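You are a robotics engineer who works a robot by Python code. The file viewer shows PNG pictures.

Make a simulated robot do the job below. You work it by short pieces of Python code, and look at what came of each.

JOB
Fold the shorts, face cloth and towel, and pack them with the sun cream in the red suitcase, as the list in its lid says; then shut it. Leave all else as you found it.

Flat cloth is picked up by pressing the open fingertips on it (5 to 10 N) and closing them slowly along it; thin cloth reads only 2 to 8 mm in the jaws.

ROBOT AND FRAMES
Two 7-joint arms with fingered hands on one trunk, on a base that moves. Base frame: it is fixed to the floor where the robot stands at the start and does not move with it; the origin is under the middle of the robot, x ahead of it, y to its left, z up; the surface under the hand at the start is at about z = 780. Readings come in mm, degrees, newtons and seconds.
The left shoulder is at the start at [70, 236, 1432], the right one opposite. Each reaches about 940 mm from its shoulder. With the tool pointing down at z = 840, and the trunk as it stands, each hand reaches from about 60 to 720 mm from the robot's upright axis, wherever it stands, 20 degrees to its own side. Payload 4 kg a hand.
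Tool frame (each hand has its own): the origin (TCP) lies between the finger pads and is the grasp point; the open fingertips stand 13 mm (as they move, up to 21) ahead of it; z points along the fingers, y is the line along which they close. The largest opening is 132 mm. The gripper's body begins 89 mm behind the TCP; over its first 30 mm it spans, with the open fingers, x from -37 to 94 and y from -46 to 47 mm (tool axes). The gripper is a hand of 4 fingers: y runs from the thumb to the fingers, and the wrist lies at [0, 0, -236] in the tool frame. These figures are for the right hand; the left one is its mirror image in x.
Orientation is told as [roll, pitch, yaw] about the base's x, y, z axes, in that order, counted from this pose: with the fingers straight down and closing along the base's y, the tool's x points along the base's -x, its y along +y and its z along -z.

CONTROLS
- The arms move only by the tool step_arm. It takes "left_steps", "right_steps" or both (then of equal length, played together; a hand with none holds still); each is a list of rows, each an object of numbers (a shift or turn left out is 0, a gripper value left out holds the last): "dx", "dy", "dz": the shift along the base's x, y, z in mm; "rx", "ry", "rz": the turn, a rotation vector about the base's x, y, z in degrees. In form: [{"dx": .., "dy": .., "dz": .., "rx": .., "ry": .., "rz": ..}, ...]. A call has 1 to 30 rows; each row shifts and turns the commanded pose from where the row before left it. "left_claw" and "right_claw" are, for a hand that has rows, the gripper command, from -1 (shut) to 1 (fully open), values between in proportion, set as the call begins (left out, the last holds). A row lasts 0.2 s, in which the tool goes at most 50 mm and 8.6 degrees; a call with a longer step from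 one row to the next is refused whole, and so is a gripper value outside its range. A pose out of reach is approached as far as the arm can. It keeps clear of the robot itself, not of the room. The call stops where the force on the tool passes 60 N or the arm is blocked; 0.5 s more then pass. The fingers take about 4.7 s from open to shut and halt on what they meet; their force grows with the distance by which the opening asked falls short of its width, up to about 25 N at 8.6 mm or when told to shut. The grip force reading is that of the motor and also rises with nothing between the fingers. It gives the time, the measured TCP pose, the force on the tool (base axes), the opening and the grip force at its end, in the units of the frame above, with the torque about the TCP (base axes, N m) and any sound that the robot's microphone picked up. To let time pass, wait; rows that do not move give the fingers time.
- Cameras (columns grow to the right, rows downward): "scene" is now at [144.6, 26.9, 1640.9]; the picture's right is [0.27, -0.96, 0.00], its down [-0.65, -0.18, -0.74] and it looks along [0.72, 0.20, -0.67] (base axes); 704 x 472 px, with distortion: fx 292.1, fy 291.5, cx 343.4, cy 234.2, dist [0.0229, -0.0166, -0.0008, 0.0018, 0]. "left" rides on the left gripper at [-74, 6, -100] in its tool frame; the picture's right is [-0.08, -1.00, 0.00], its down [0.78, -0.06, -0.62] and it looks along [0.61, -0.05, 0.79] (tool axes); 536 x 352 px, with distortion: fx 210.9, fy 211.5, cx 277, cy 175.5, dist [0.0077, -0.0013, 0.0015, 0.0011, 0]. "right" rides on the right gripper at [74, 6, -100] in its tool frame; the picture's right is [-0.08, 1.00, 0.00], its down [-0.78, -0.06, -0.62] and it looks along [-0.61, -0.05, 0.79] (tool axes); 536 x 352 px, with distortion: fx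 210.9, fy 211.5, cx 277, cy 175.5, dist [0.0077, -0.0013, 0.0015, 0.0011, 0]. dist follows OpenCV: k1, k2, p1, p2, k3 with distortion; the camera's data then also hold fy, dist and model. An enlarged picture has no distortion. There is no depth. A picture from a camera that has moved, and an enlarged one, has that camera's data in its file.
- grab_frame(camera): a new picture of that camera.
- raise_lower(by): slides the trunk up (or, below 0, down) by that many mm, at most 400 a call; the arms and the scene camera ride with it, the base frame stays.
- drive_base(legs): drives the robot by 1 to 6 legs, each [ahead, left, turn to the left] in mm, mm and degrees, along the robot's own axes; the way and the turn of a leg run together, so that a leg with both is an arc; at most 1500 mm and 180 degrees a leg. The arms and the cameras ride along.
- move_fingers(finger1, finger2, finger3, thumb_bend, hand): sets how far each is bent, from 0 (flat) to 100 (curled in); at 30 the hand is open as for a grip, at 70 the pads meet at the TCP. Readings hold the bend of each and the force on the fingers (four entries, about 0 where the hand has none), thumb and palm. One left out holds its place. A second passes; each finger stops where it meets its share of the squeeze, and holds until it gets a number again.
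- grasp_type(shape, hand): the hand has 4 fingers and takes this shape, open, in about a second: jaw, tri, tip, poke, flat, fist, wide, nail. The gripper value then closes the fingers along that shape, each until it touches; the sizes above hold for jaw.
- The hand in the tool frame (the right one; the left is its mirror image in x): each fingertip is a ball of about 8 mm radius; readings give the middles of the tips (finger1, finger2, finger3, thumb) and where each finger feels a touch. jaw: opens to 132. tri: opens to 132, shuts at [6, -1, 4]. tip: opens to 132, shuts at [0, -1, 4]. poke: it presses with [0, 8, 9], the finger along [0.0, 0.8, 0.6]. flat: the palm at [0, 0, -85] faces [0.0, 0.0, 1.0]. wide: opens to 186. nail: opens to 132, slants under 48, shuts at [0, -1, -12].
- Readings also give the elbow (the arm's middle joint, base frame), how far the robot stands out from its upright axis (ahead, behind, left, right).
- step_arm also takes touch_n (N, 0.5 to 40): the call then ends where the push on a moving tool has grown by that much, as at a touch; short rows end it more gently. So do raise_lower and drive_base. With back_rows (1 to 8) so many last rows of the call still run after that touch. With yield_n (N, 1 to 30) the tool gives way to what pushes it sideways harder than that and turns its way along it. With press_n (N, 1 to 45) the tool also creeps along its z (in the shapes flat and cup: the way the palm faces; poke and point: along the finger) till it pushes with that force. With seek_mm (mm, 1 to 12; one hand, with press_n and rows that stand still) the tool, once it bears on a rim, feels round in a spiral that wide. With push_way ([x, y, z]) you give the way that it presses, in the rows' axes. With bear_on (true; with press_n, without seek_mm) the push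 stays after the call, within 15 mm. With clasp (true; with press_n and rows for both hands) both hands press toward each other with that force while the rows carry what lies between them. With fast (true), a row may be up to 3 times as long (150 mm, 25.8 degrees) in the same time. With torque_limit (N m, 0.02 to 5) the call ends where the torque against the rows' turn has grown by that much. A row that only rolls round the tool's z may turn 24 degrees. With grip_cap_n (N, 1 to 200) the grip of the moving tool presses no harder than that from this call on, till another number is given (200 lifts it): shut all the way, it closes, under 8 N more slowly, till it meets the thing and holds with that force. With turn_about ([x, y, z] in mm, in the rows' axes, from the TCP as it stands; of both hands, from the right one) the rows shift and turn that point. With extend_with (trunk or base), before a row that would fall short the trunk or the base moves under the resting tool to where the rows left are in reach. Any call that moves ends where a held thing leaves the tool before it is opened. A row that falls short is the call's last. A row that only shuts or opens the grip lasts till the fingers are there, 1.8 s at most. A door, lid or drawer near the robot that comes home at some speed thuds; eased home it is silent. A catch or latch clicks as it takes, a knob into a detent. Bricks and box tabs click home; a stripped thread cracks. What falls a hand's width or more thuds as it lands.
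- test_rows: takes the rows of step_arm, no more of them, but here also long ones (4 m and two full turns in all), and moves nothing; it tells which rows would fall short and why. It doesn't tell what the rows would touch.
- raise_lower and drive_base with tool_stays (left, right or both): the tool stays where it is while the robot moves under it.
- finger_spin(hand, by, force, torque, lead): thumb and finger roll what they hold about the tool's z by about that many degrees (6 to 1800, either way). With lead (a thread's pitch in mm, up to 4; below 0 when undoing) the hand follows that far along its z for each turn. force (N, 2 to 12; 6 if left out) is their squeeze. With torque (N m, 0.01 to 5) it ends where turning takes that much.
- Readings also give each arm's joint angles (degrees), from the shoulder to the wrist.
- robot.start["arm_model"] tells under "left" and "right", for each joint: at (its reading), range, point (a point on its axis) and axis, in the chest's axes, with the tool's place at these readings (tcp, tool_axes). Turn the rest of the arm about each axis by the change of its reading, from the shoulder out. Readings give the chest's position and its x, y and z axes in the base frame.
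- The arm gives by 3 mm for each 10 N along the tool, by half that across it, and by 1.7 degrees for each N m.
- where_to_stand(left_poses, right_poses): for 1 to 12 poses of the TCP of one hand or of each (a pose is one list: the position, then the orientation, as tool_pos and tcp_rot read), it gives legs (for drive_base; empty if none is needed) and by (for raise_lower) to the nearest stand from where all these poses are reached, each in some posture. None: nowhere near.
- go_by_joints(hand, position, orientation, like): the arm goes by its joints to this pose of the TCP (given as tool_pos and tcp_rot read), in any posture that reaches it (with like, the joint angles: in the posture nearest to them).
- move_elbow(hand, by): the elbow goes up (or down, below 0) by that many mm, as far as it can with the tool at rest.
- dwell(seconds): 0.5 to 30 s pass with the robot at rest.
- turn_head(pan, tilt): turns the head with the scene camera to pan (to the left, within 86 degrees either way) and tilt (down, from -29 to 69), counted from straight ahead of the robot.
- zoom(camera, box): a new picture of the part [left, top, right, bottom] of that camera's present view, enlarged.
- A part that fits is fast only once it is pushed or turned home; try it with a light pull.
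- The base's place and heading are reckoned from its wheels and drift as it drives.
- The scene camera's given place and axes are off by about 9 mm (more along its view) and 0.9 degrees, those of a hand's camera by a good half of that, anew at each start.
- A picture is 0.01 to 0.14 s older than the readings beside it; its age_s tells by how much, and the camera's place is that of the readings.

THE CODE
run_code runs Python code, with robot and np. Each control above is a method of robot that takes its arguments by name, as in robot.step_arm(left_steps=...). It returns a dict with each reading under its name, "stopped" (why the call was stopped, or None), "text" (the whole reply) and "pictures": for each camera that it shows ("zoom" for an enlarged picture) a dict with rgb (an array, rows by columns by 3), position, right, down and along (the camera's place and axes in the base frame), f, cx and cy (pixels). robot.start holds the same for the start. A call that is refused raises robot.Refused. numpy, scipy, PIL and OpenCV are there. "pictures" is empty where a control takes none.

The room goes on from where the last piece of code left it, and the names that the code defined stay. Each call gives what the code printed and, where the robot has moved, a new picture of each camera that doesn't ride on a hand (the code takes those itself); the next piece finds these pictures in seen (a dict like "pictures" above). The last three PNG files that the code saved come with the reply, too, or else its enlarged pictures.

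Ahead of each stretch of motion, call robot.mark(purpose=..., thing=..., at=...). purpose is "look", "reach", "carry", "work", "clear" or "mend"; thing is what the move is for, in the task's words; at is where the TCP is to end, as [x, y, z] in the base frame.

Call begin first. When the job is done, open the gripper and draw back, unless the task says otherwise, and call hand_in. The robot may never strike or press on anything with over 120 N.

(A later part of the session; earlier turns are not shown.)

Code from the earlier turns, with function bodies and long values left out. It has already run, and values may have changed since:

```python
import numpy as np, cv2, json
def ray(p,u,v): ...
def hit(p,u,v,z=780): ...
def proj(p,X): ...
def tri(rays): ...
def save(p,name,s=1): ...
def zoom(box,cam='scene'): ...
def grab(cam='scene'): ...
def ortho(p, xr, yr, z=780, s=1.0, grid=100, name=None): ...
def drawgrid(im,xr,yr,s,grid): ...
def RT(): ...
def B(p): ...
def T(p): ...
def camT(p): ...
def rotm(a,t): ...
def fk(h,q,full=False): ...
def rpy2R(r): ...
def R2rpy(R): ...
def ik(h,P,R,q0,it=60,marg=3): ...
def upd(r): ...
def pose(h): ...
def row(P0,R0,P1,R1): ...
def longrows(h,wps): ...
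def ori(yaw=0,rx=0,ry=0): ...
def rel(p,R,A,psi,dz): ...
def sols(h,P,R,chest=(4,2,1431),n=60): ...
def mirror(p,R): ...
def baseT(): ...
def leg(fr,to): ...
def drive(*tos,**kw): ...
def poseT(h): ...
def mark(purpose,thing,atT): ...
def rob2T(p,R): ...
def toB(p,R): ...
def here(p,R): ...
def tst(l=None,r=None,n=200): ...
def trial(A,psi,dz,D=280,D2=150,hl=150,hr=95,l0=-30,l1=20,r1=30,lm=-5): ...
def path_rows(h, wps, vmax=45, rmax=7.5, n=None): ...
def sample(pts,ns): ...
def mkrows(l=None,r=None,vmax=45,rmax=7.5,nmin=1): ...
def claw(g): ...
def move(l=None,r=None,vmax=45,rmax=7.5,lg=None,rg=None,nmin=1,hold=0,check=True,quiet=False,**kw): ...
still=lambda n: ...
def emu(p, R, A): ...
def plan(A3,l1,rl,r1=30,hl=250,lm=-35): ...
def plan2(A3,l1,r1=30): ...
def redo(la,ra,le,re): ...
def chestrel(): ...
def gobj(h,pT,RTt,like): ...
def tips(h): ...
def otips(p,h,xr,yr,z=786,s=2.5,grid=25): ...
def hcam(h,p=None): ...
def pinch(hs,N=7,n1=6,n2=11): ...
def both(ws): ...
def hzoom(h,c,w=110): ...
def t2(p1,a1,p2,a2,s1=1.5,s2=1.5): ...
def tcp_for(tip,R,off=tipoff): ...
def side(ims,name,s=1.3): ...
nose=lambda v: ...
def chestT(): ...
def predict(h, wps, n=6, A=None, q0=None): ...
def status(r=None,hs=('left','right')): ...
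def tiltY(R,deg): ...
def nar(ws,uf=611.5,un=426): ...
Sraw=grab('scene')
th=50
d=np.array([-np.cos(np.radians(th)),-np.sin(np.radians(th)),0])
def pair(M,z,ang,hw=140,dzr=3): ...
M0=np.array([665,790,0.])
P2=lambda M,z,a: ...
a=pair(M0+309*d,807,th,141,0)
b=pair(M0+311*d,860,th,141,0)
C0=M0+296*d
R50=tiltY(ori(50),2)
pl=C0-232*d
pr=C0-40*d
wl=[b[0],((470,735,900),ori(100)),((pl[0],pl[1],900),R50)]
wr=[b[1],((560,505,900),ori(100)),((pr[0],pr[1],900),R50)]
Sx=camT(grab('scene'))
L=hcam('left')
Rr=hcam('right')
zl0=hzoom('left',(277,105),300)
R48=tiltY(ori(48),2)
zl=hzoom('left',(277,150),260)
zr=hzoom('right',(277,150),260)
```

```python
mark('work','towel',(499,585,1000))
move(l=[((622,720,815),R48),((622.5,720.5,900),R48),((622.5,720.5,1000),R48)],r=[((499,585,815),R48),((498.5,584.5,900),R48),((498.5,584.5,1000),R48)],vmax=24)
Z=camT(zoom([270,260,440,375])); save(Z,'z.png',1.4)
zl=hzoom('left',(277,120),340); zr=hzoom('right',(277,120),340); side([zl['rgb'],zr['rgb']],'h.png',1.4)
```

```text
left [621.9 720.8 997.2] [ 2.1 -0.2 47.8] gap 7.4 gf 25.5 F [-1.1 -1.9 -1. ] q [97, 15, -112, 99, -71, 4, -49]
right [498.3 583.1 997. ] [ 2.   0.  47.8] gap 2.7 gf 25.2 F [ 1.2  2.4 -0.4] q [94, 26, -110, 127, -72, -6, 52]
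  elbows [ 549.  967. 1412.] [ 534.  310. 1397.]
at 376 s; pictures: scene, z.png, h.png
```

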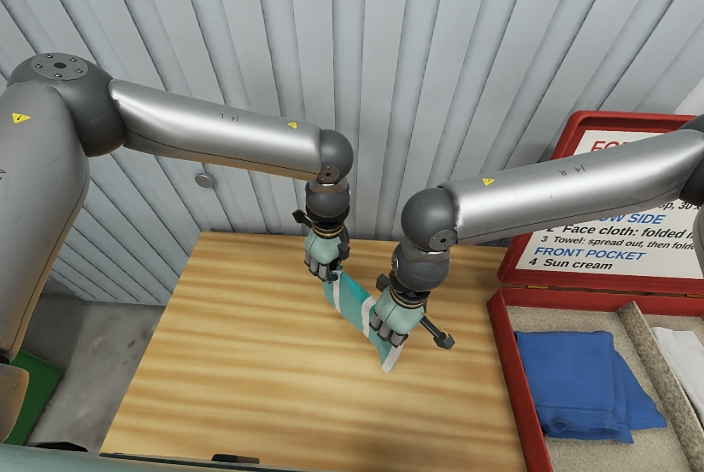

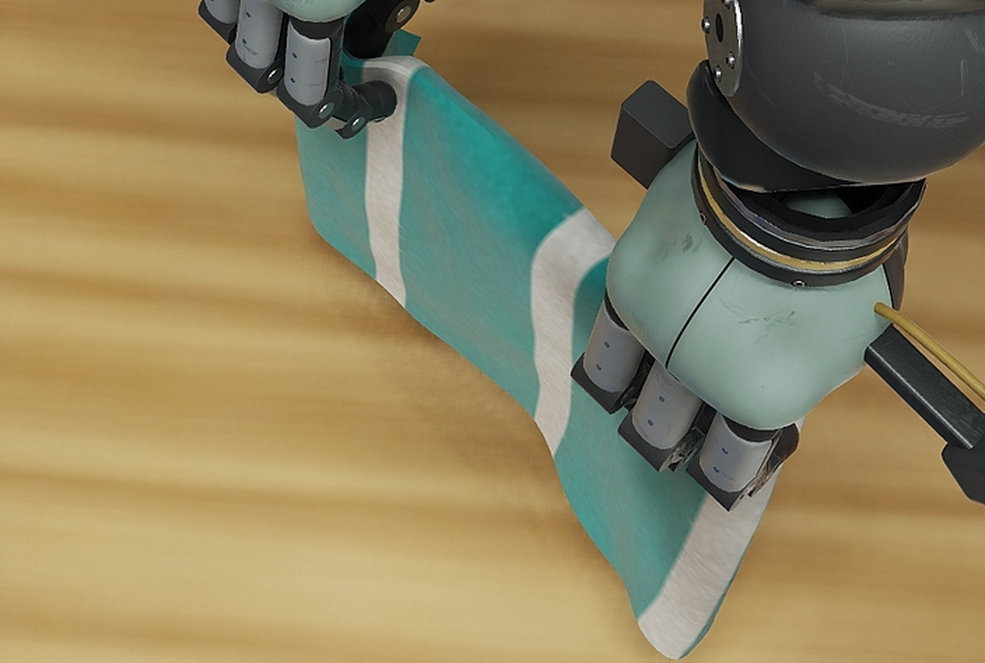

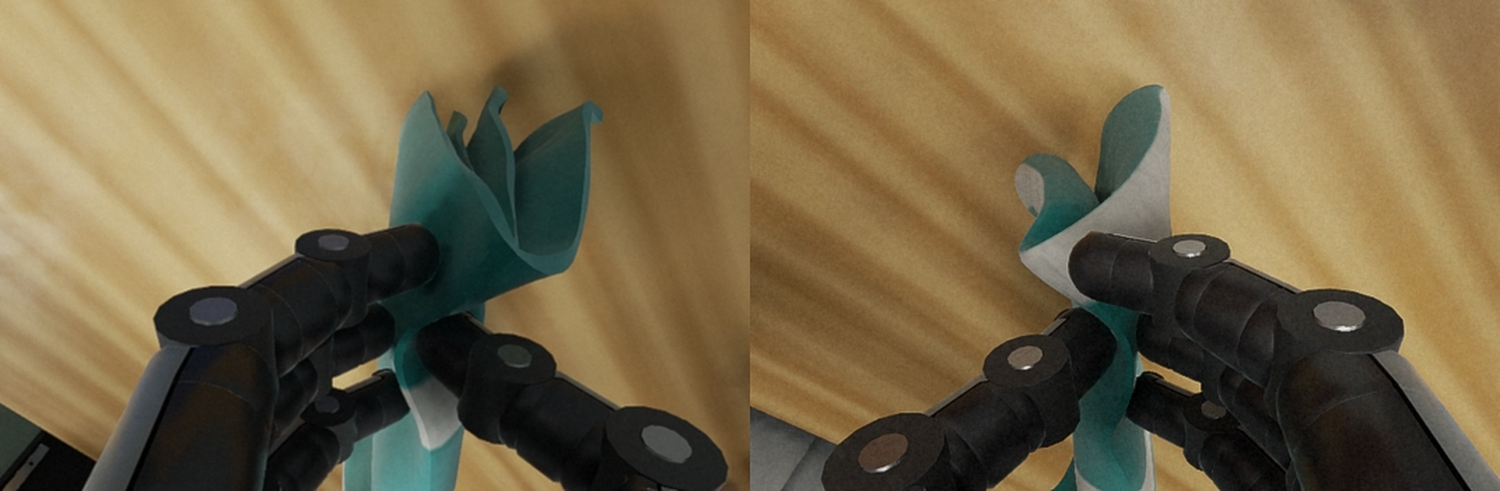

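```python
Sfar=camT(Sraw); Snow=camT(grab('scene'))
side([Sfar['rgb'][0:300,440:704],Snow['rgb'][90:390,440:704]],'c.png',3)
A=(95,235,-56)
def cfg(ahead,left,z,ang=56,half=91.8):
    dd=np.array([np.cos(np.radians(ang)),np.sin(np.radians(ang)),0]);R=tiltY(ori(ang),2);M=np.array([ahead,left,z])
    return (M+half*dd,R),(M-half*dd,R)
def at(A,p,R):
    Rz=rotm([0,0,1],np.radians(A[2]));return Rz@p+[A[0],A[1],0],Rz@R
for ah,lf in ((440,0),(490,44),(540,60)):
    l,r=cfg(ah,lf,1090); print(ah,lf,tst([here(*l)],[here(*r)],120))
    for h,w in (('left',l),('right',r)):
        w=at(A,*w);x=predict(h,[w],A=A)[-1]; print('  ',h,np.round(w[0]),np.round(x[0]),np.round(x[1]),round(x[2],1))
```

```text
440 0 ['every row is in reach']
   left [ 433. -130. 1090.] [ 588.   91. 1463.] [ 105.   20. -107.  102.  -77.   13.  -43.] 0.3
   right [ 249. -130. 1090.] [  12. -286. 1460.] [ 105.   26. -103.  125.  -76.    9.   42.] 0.0
490 44 ['every row is in reach']
   left [ 497. -147. 1090.] [ 598.  103. 1464.] [ 106.   23. -110.   93.  -77.   15.  -55.] 0.0
   right [ 314. -147. 1090.] [  59. -272. 1459.] [ 104.   18. -103.  110.  -76.   11.   36.] 0.0
540 60 ['every row is in reach']
   left [ 539. -179. 1090.] [ 585.   87. 1462.] [ 105.   19. -114.   80.  -76.   19.  -65.] 0.0
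   right [ 355. -179. 1090.] [  84. -261. 1458.] [ 104.   13. -105.   98.  -76.   14.   28.] 0.0
at 378 s; pictures: scene, c.png
```

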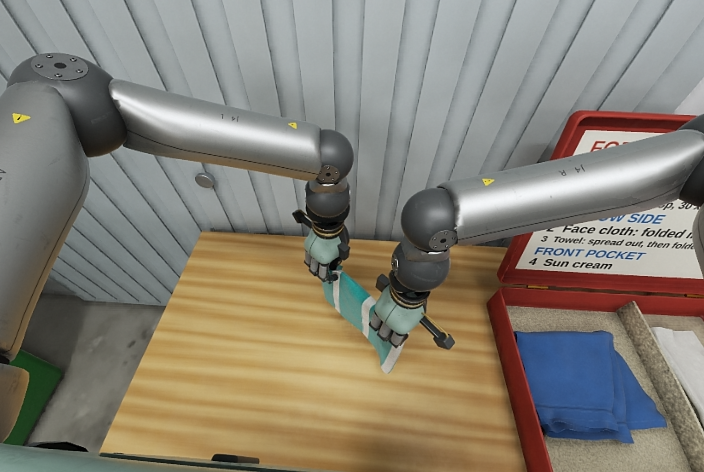

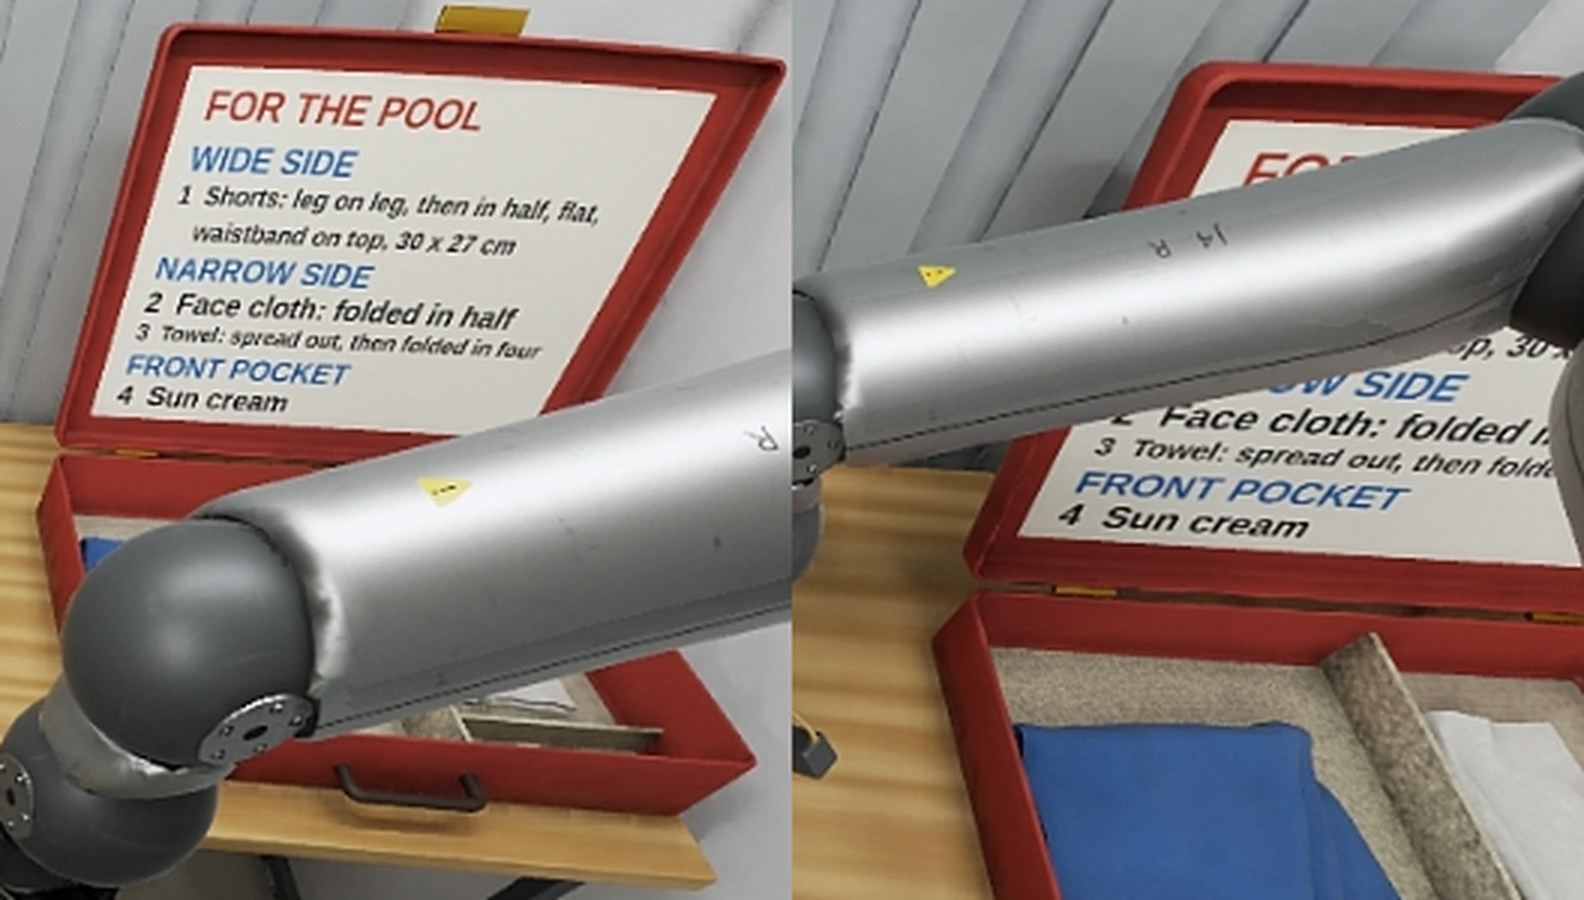

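```python
f=lambda x,y:(440+x/3,y/3); n=lambda x,y:(440+(x-792)/3,90+y/3)
for nm,a,b in (('panel TL',f(190,66),n(1231,122)),('panel BL',f(90,414),n(1018,536)),('lid TL',f(168,28),n(1197,70)),('lid BL',f(57,440),n(970,565)),('case back L',f(57,457),n(972,592)),('hingeL',f(135,454),n(1086,591))):
    print(nm,t2(Sfar,a,Snow,b,1,1))
print('front rim right',hit(Sfar,*f(756,762),870),'divider end',hit(Snow,*n(1372,632),860))
# clearance on drive
def sweep(legs,l,r,el):
    fr=baseT()
    for to in legs:
        for k in np.linspace(0,1,7)[1:]:
            lg=leg(fr,to); th_=np.radians(lg[2]*k)
            V=np.eye(2) if abs(th_)<1e-5 else np.array([[np.sin(th_),-(1-np.cos(th_))],[1-np.cos(th_),np.sin(th_)]])/th_
            p=np.array(fr[:2])+rotm([0,0,1],np.radians(fr[2]))[:2,:2]@V@(np.array(lg[:2])*k)
            Ak=(p[0],p[1],fr[2]+lg[2]*k)
            pl,Rl=at(Ak,*l); cam=pl+Rl@np.array([-100,0,-100]); e=at(Ak,el,np.eye(3))[0]
            print(np.round(Ak),'L',np.round(pl),'cam',np.round(cam),'Relbow',np.round(e))
        fr=to
l,r=cfg(490,44,1090)
sweep([(95,255,-56)],l,r,np.array([400,-313,1459.]))
```

```text
panel TL (array([ 788.8,  248.1, 1259.3]), array([0.1, 0.1]))
panel BL (array([695.4, 248.4, 919.2]), array([1.6, 1.6]))
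lid TL (array([ 802.2,  278.2, 1285.9]), array([1., 1.]))
lid BL (array([681.8, 280.6, 889.1]), array([0.9, 0.9]))
case back L (array([660.6, 280.4, 878.9]), array([0.9, 0.9]))
hingeL (array([662. , 187.9, 888.2]), array([1., 1.]))
front rim right [ 255.56013097 -323.21404462  870.        ] divider end [649.85904206 -64.40032182 860.        ]
[159. 600.  -9.] L [ 713.  634. 1090.] cam [ 783.  705. 1190.] Relbow [ 505.  228. 1459.]
[170. 529. -18.] L [ 721.  472. 1090.] cam [ 802.  530. 1190.] Relbow [ 450.  105. 1459.]
[168. 456. -28.] L [ 703.  310. 1090.] cam [ 793.  354. 1190.] Relbow [ 376.   -7. 1459.]
[155. 386. -37.] L [ 659.  154. 1090.] cam [ 755.  183. 1190.] Relbow [ 284. -106. 1459.]
[130. 318. -47.] L [ 590.    7. 1090.] cam [ 689.   20. 1190.] Relbow [ 178. -188. 1459.]
[ 95. 255. -56.] L [ 497. -127. 1090.] cam [ 597. -130. 1190.] Relbow [  59. -252. 1459.]
at 378 s; pictures: none, as the robot has not moved
```

```python
sweep([(55,560,-48),(95,250,-56)],l,r,np.array([400,-313,1459.]))
A=(95,250,-56)
for v,z in ((-285,1075),(-292,990),(-200,900),(-112,830)):
    wl=((590,v,z),tiltY(ori(0),2)); wr=((406.4,v,z),tiltY(ori(0),2))
    print(v,z,tst([emu(*wl,A)],[emu(*wr,A)],140))
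    for h,w in (('left',wl),('right',wr)):
        x=predict(h,[w],A=A)[-1]; print('  ',h,np.round(x[0]),np.round(x[1]),round(x[2],1))
```

```text
[130. 646.  -8.] L [ 683.  693. 1090.] cam [ 752.  765. 1190.] Relbow [ 485.  283. 1459.]
[121. 625. -16.] L [ 674.  594. 1090.] cam [ 753.  656. 1190.] Relbow [ 421.  215. 1459.]
[108. 605. -24.] L [ 652.  497. 1090.] cam [ 738.  547. 1190.] Relbow [ 347.  158. 1459.]
[ 92. 588. -32.] L [ 616.  404. 1090.] cam [ 708.  442. 1190.] Relbow [ 267.  111. 1459.]
[ 75. 573. -40.] L [ 567.  317. 1090.] cam [ 664.  342. 1190.] Relbow [ 180.   76. 1459.]
[ 55. 560. -48.] L [ 506.  238. 1090.] cam [ 606.  249. 1190.] Relbow [  90.   53. 1459.]
[ 65. 509. -49.] L [ 509.  176. 1090.] cam [ 608.  185. 1190.] Relbow [8.800e+01 1.000e+00 1.459e+03]
[ 73. 457. -51.] L [ 509.  115. 1090.] cam [ 609.  121. 1190.] Relbow [  85.  -50. 1459.]
[ 80. 406. -52.] L [ 508.   53. 1090.] cam [ 608.   57. 1190.] Relbow [  80. -102. 1459.]
[ 86. 354. -53.] L [ 506.   -9. 1090.] cam [ 606.   -7. 1190.] Relbow [  74. -154. 1459.]
[ 91. 302. -55.] L [ 502.  -70. 1090.] cam [ 602.  -71. 1190.] Relbow [  67. -205. 1459.]
[ 95. 250. -56.] L [ 497. -132. 1090.] cam [ 597. -135. 1190.] Relbow [  59. -257. 1459.]
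-285 1075 ['left hand would fall short: row 1 (row 1: joint 3 at its end (1 is at the shoulder); short by 12.0 mm and 0.0 degrees; another posture of th']
   left [ 470.    9. 1425.] [ 101.   -7. -146.   35.  -59.   53.  -72.] 17.4
   right [ 132. -223. 1442.] [ 102.    4. -114.   63.  -75.   23.    3.] 0.2
-292 990 ['left hand would fall short: row 1 (row 1: joint 3 at its end (1 is at the shoulder); short by 26.0 mm and 1.0 degrees; another posture of th']
   left [ 435.   -3. 1328.] [  85.  -13. -146.   13.  -64.   53.  -82.] 27.1
   right [ 144. -220. 1389.] [  93.    2. -117.   57.  -69.   19.    1.] 0.3
-200 900 ['every row is in reach']
   left [ 533.   46. 1333.] [  84.    6. -126.   45.  -61.   21.  -79.] 0.0
   right [ 151. -212. 1337.] [  85.    1. -117.   67.  -63.    7.   12.] 0.1
-112 830 ['every row is in reach']
   left [ 591.  106. 1312.] [  81.   20. -125.   65.  -54.    7.  -74.] 0.0
   right [ 171. -181. 1288.] [  76.   -5. -119.   68.  -59.   -1.   19.] 0.1
at 378 s; pictures: scene
```

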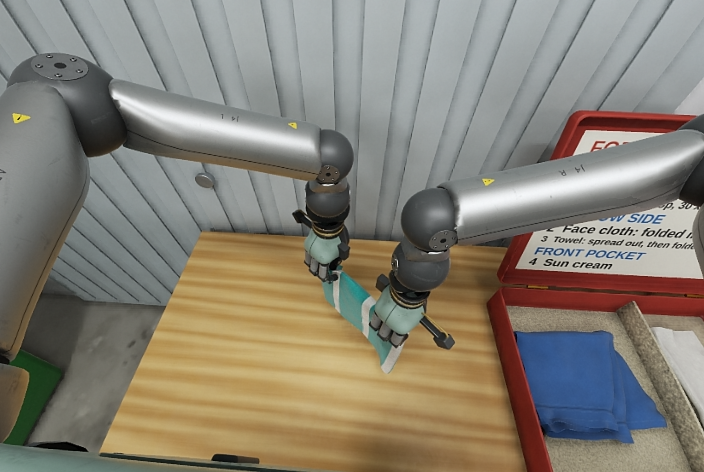

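```python
l,r=cfg(505,50,1090,56,92.2)
wl=rob2T(*l); wr=rob2T(*r)
mark('carry','towel',(406,-118,850))
move(l=[wl],r=[wr],vmax=25,rmax=4)
res=drive((58,560,-48),(112,240,-56)); status()
Sx=camT(grab('scene'));L=hcam('left');Rr=hcam('right')
save(Sx,'s.png',1.6); side([L['rgb'],Rr['rgb']],'h.png',1.5)
```

```text
left [ 694.2  800.3 1089. ] [ 2.2  0.3 56.2] gap 7.0 gf 25.3 F [-0.5 -1.5 -1. ] q [109, 23, -115, 92, -73, 18, -56]
right [ 591.7  647.5 1089.3] [ 2.1  0.1 56.4] gap 2.3 gf 24.6 F [ 0.7  1.3 -0.5] q [109, 15, -109, 108, -70, 15, 36]
  elbows [ 526. 1011. 1478.] [ 536.  373. 1487.]
drive [[-29.7, -135.3, -48.4], [285.6, -154.6, -8.0]] -> [110.4 241.1 -55.4] None
left [ 536.  -141.7 1088.5] [2.4 0.2 1. ] gap 5.1 gf 24.8 F [-1.9 -0.6 -1.1] q [109, 23, -115, 93, -74, 18, -56]
right [ 352.1 -144.7 1088.8] [2.2 0.  1.2] gap 1.2 gf 25.4 F [ 1.7 -0.  -0.7] q [109, 15, -109, 109, -70, 15, 37]
  elbows [ 616.  120. 1479.] [  94. -252. 1487.]
at 384 s; pictures: scene, s.png, h.png
```

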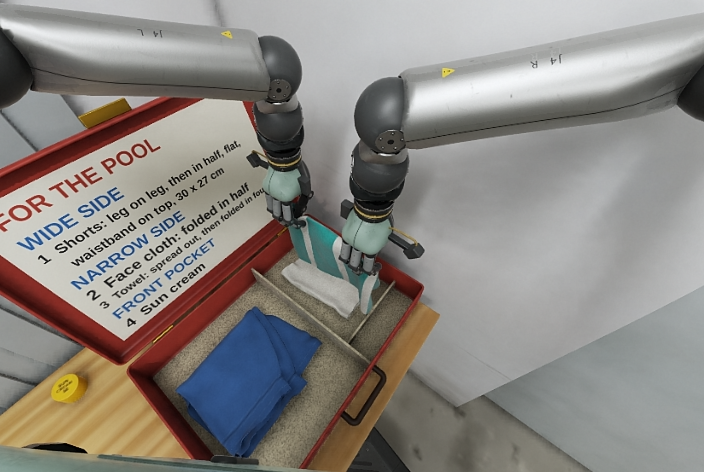

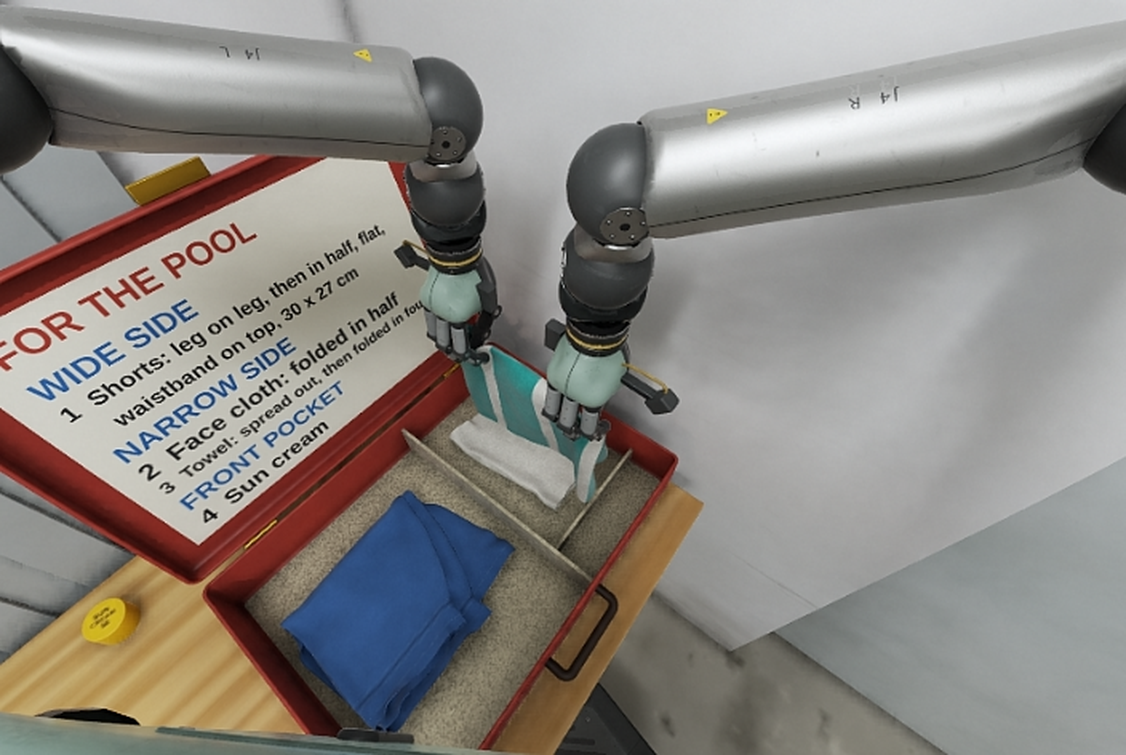

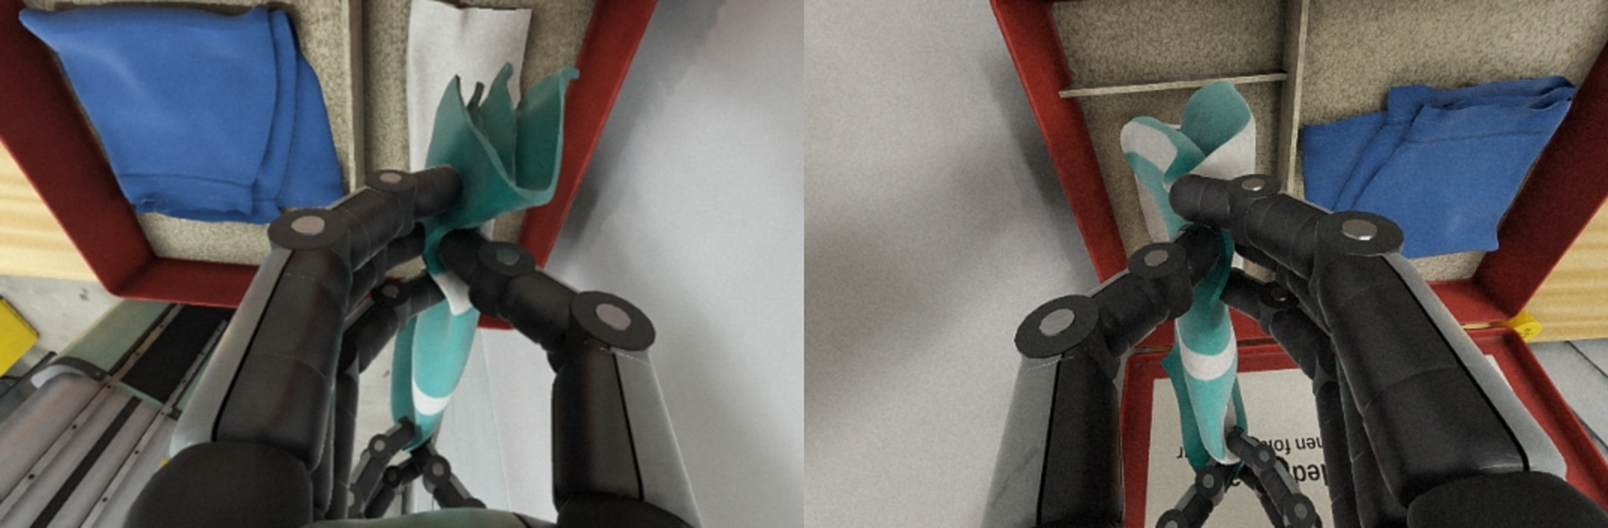

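```python
Z=camT(zoom([235,195,435,375])); save(Z,'z.png',1.7)
print('pocket div R end',t2(Sx,(631,451),Rr,(1062-804,95),1.6,1.5))
print('pocket div L end',t2(Sx,(561,546),Rr,(1287-804,76),1.6,1.5))
for z in (790,855,875):
    side([ortho(p,(220,720),(-380,50),z,1.3,50) for p in (Sx,L,Rr)],f'o{z}.png',1) if z!=790 else None
```

```text
pocket div R end (array([ 353.1, -349.2,  699.8]), array([2.7, 2.7]))
pocket div L end (array([330.5, -70. , 826.2]), array([3.7, 3.7]))
at 386 s; pictures: z.png, o855.png, o875.png
```

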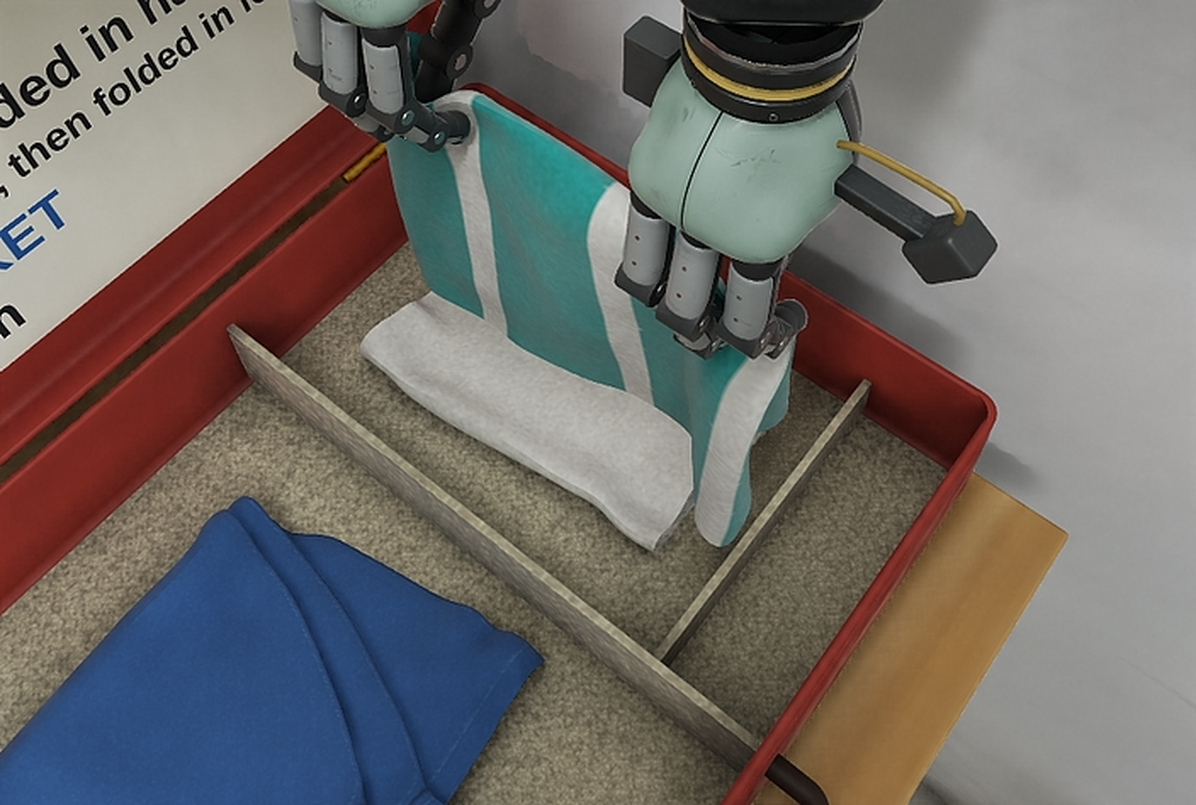

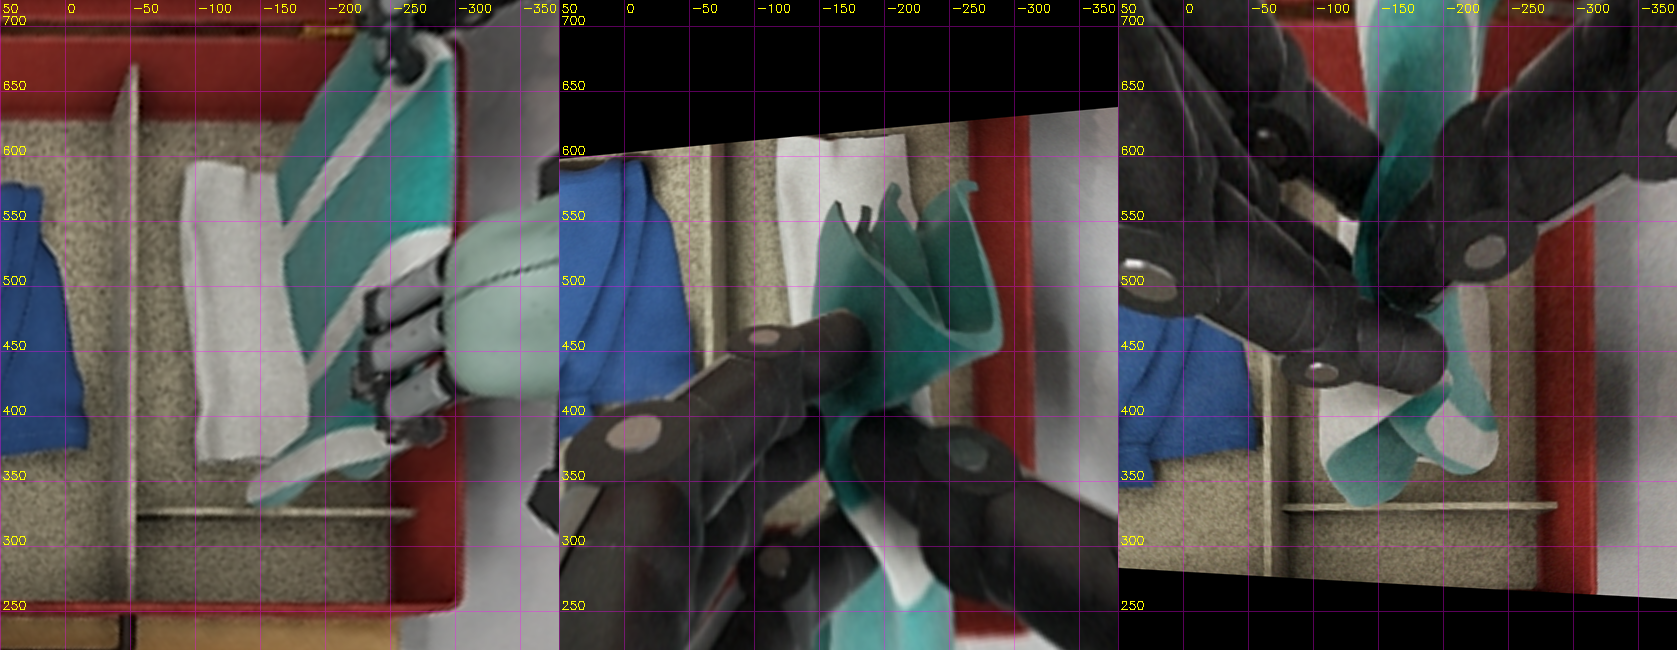

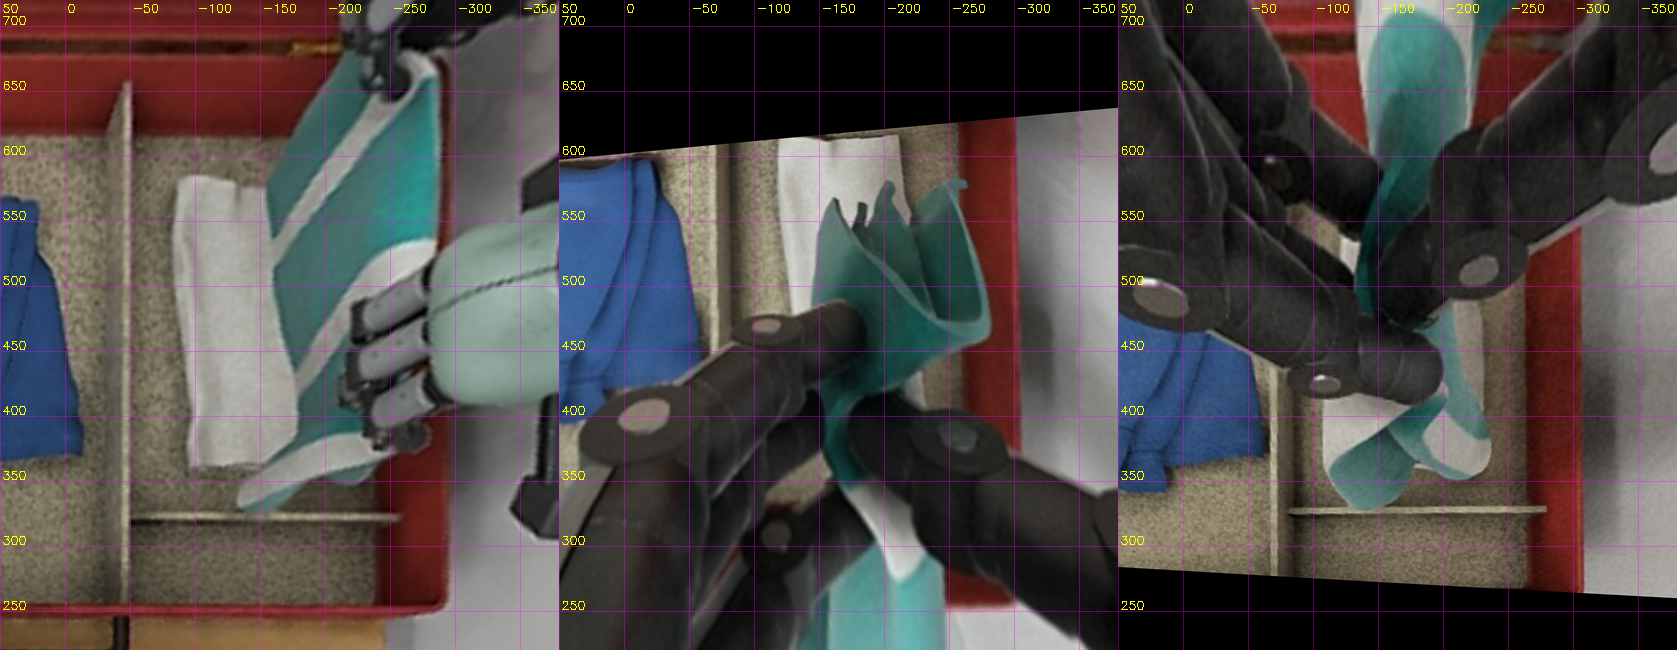

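```python
L=hcam('left');zr=hzoom('right',(270,270),150)
im=cv2.resize(zr['rgb'],None,fx=1.5,fy=1.5,interpolation=cv2.INTER_CUBIC)
for a,c in (((578,70),(255,0,0)),((510,64),(255,255,0)),((457,76),(255,0,255))):
    for z in range(880,1001,20):
        X=hit(L,a[0]/1.5,a[1]/1.5,z); uv=proj(zr,np.array([X]))[0]*1.5
        cv2.circle(im,(int(uv[0]),int(uv[1])),5 if z%100==0 else 3,c,-1)
        if z in(900,940,980): print(a,np.round(X))
side([L['rgb'],cv2.resize(im,None,fx=1/1.5,fy=1/1.5,interpolation=cv2.INTER_AREA)],'e.png',1.5)
```

```text
(578, 70) [ 583. -251.  900.]
(578, 70) [ 586. -235.  940.]
(578, 70) [ 590. -219.  980.]
(510, 64) [ 582. -198.  900.]
(510, 64) [ 585. -190.  940.]
(510, 64) [ 589. -181.  980.]
(457, 76) [ 570. -159.  900.]
(457, 76) [ 575. -156.  940.]
(457, 76) [ 580. -152.  980.]
at 388 s; pictures: e.png
```

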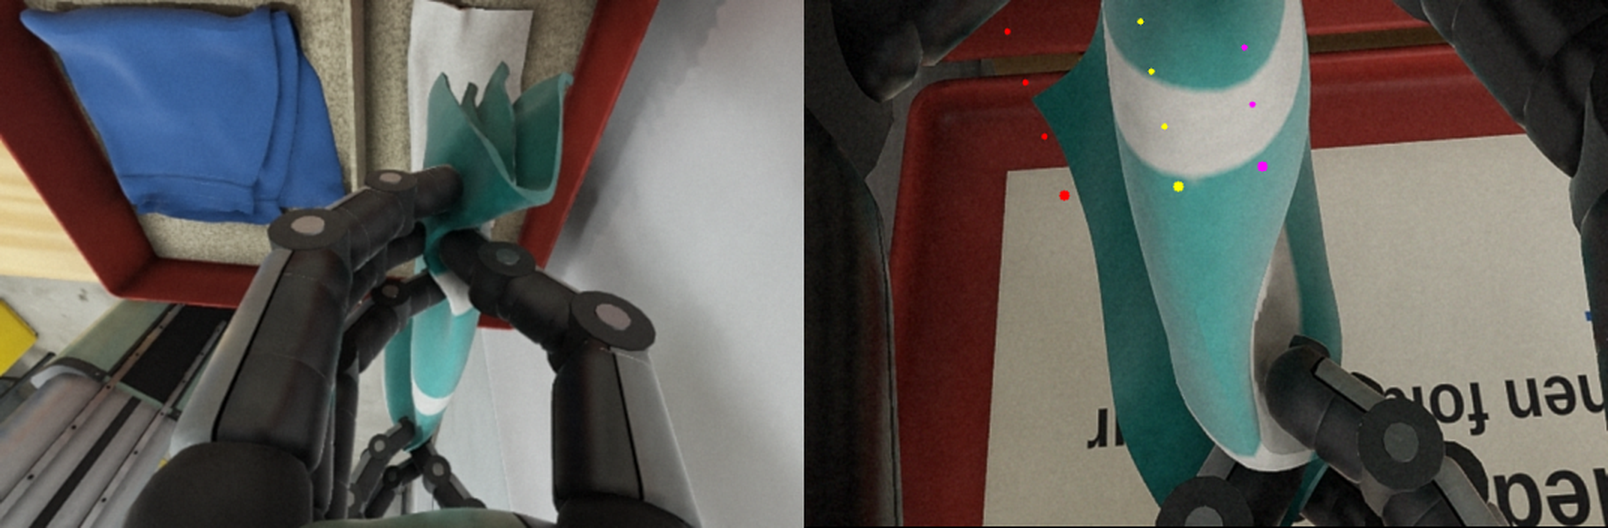

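```python
path=[(-200,1068,0),(-250,1020,-2),(-269,993,-2),(-267,976,0),(-249,956,4),(-205,918,11),(-150,882,18),(-108,863,22)]
wl=[((587,v,z),tiltY(ori(0),t)) for v,z,t in path]; wr=[((403,v,z),tiltY(ori(0),t)) for v,z,t in path]
wl[0]=((570,-200,1068),wl[0][1]); wr[0]=((386,-200,1068),wr[0][1])
print(tst([toB(*x) for x in wl],[toB(*x) for x in wr],200))
for h,w in (('left',wl),('right',wr)):
  for x in predict(h,w): print(h,np.round(x[0]),np.round(x[1]),round(x[2],1))
```

```text
['every row is in reach']
left [ 593.   77. 1458.] [ 105.   16. -119.   75.  -70.   20.  -66.] 0.3
left [ 560.   38. 1416.] [  99.    8. -123.   56.  -65.   24.  -72.] 0.0
left [ 533.   18. 1389.] [  94.    2. -127.   46.  -63.   27.  -75.] 0.2
left [ 515.    7. 1372.] [  92.   -2. -130.   39.  -63.   31.  -77.] 0.2
left [5.010e+02 1.000e+00 1.355e+03] [  89.   -5. -135.   35.  -64.   36.  -78.] 0.2
left [ 493.    0. 1329.] [  85.   -6. -140.   33.  -66.   39.  -79.] 0.2
left [ 499.    7. 1310.] [  82.   -5. -142.   36.  -68.   39.  -80.] 0.1
left [ 517.   18. 1306.] [  81.   -1. -140.   42.  -70.   34.  -79.] 0.1
right [ 119. -253. 1471.] [ 107.   11. -114.   95.  -68.   15.   28.] 0.2
right [ 138. -249. 1441.] [ 103.    8. -119.   83.  -65.   14.   20.] 0.2
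right [ 142. -250. 1424.] [ 100.    7. -122.   78.  -63.   13.   17.] 0.1
right [ 144. -250. 1411.] [  98.    7. -122.   76.  -61.   15.   15.] 0.0
right [ 145. -251. 1395.] [  95.    7. -122.   74.  -60.   17.   15.] 0.0
right [ 149. -248. 1362.] [  90.    6. -121.   73.  -57.   19.   14.] 0.1
right [ 153. -240. 1327.] [  84.    5. -120.   72.  -54.   21.   15.] 0.1
right [ 157. -233. 1306.] [  80.    4. -119.   72.  -53.   21.   16.] 0.0
at 388 s; pictures: scene
```

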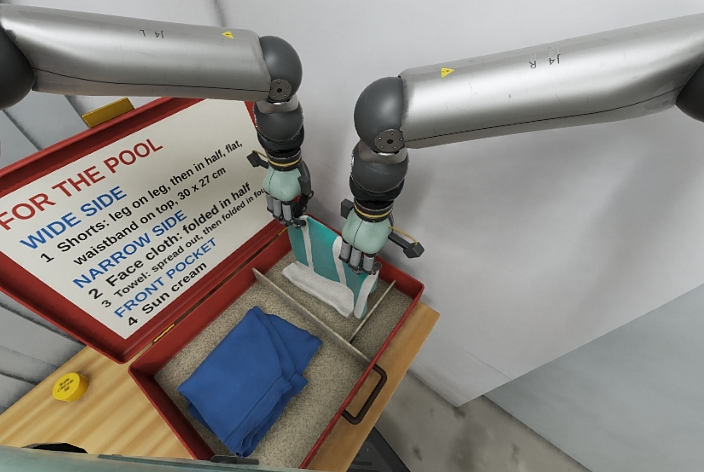

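```python
mark('carry','towel',(403,-108,863))
move(l=wl[:3],r=wr[:3],vmax=18,rmax=4,hold=1)
Z=camT(zoom([240,185,420,345])); save(Z,'z.png',1.5)
zl=hzoom('left',(290,120),340); zr=hzoom('right',(265,120),340); side([zl['rgb'],zr['rgb']],'h.png',1.4)
```

```text
left [ 587.  -267.6  994.3] [-2.1 -0.1 -0. ] gap 5.1 gf 24.9 F [-2.3 -0.3 -1. ] q [94, 2, -126, 46, -64, 26, -75]
right [ 404.  -266.2  993.8] [-2.2 -0.1  0.3] gap 1.2 gf 24.8 F [ 2.4  0.4 -0.3] q [100, 8, -122, 79, -62, 13, 17]
  elbows [ 533.   24. 1391.] [ 139. -244. 1427.]
at 391 s; pictures: scene, z.png, h.png
```

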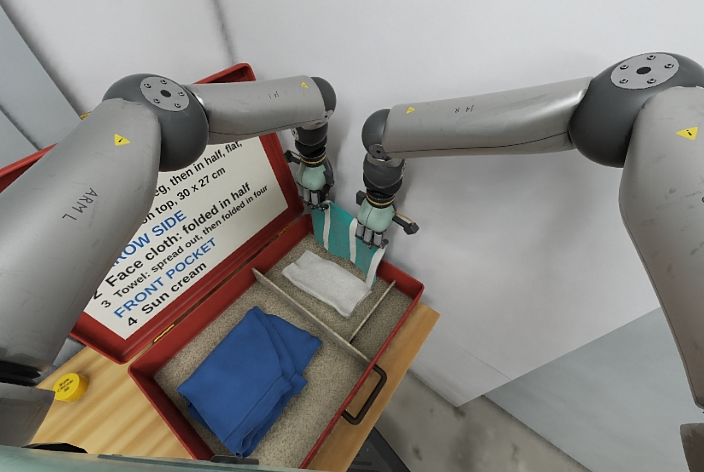

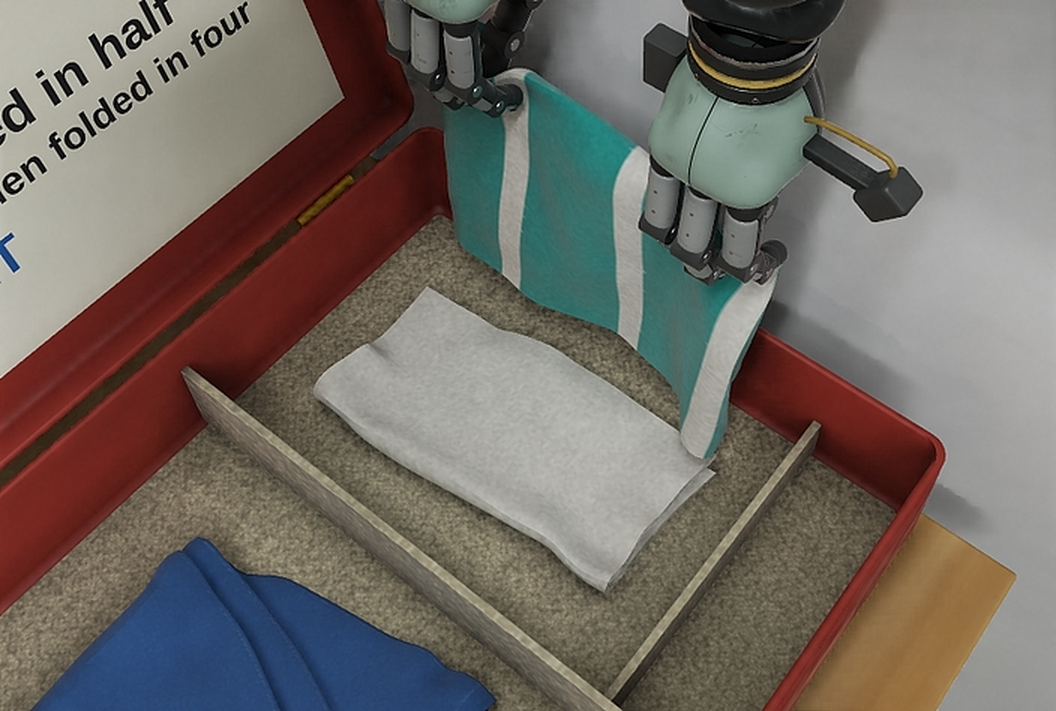

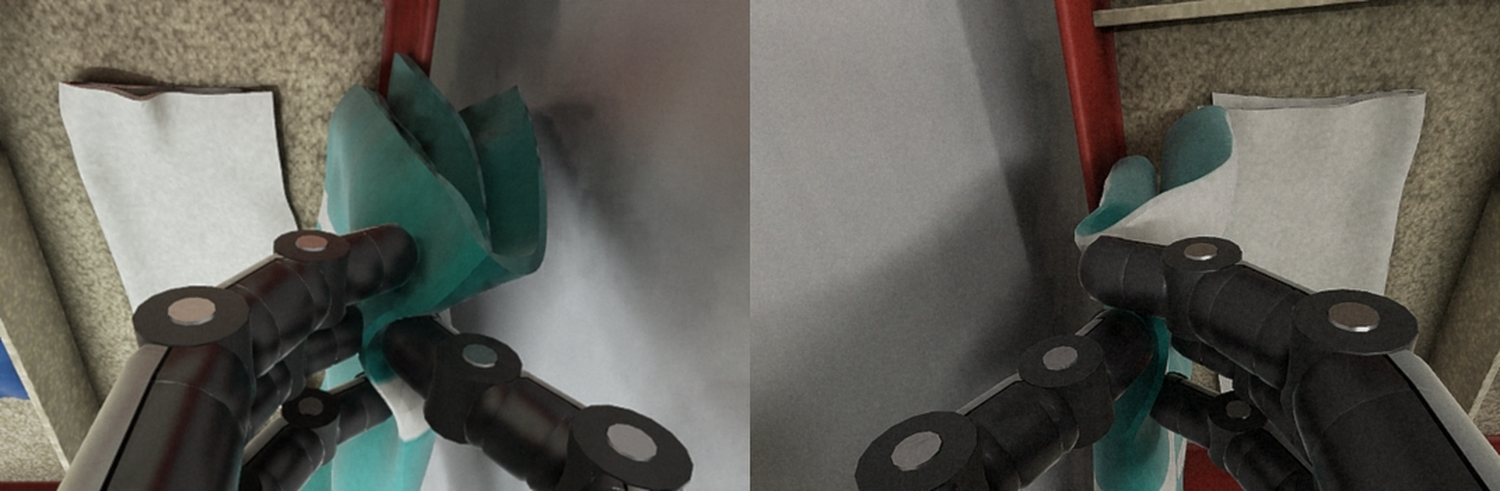

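```python
move(l=wl[3:],r=wr[3:],vmax=15,rmax=3,hold=1)
Z=camT(zoom([240,200,420,360])); save(Z,'z.png',1.5)
zl=hzoom('left',(300,125),370); zr=hzoom('right',(245,125),370); side([zl['rgb'],zr['rgb']],'h.png',1.4)
```

```text
left [ 586.8 -108.6  862.1] [21.9  0.  -0.1] gap 4.3 gf 24.9 F [-3.6  0.3 -1.1] q [81, -2, -140, 42, -70, 34, -78]
right [ 404.  -108.8  863.3] [21.8  0.  -0.1] gap 0.8 gf 25.0 F [ 3.3 -0.3 -0.1] q [80, 4, -119, 72, -53, 20, 16]
  elbows [ 514.   23. 1307.] [ 153. -228. 1309.]
at 396 s; pictures: scene, z.png, h.png
```

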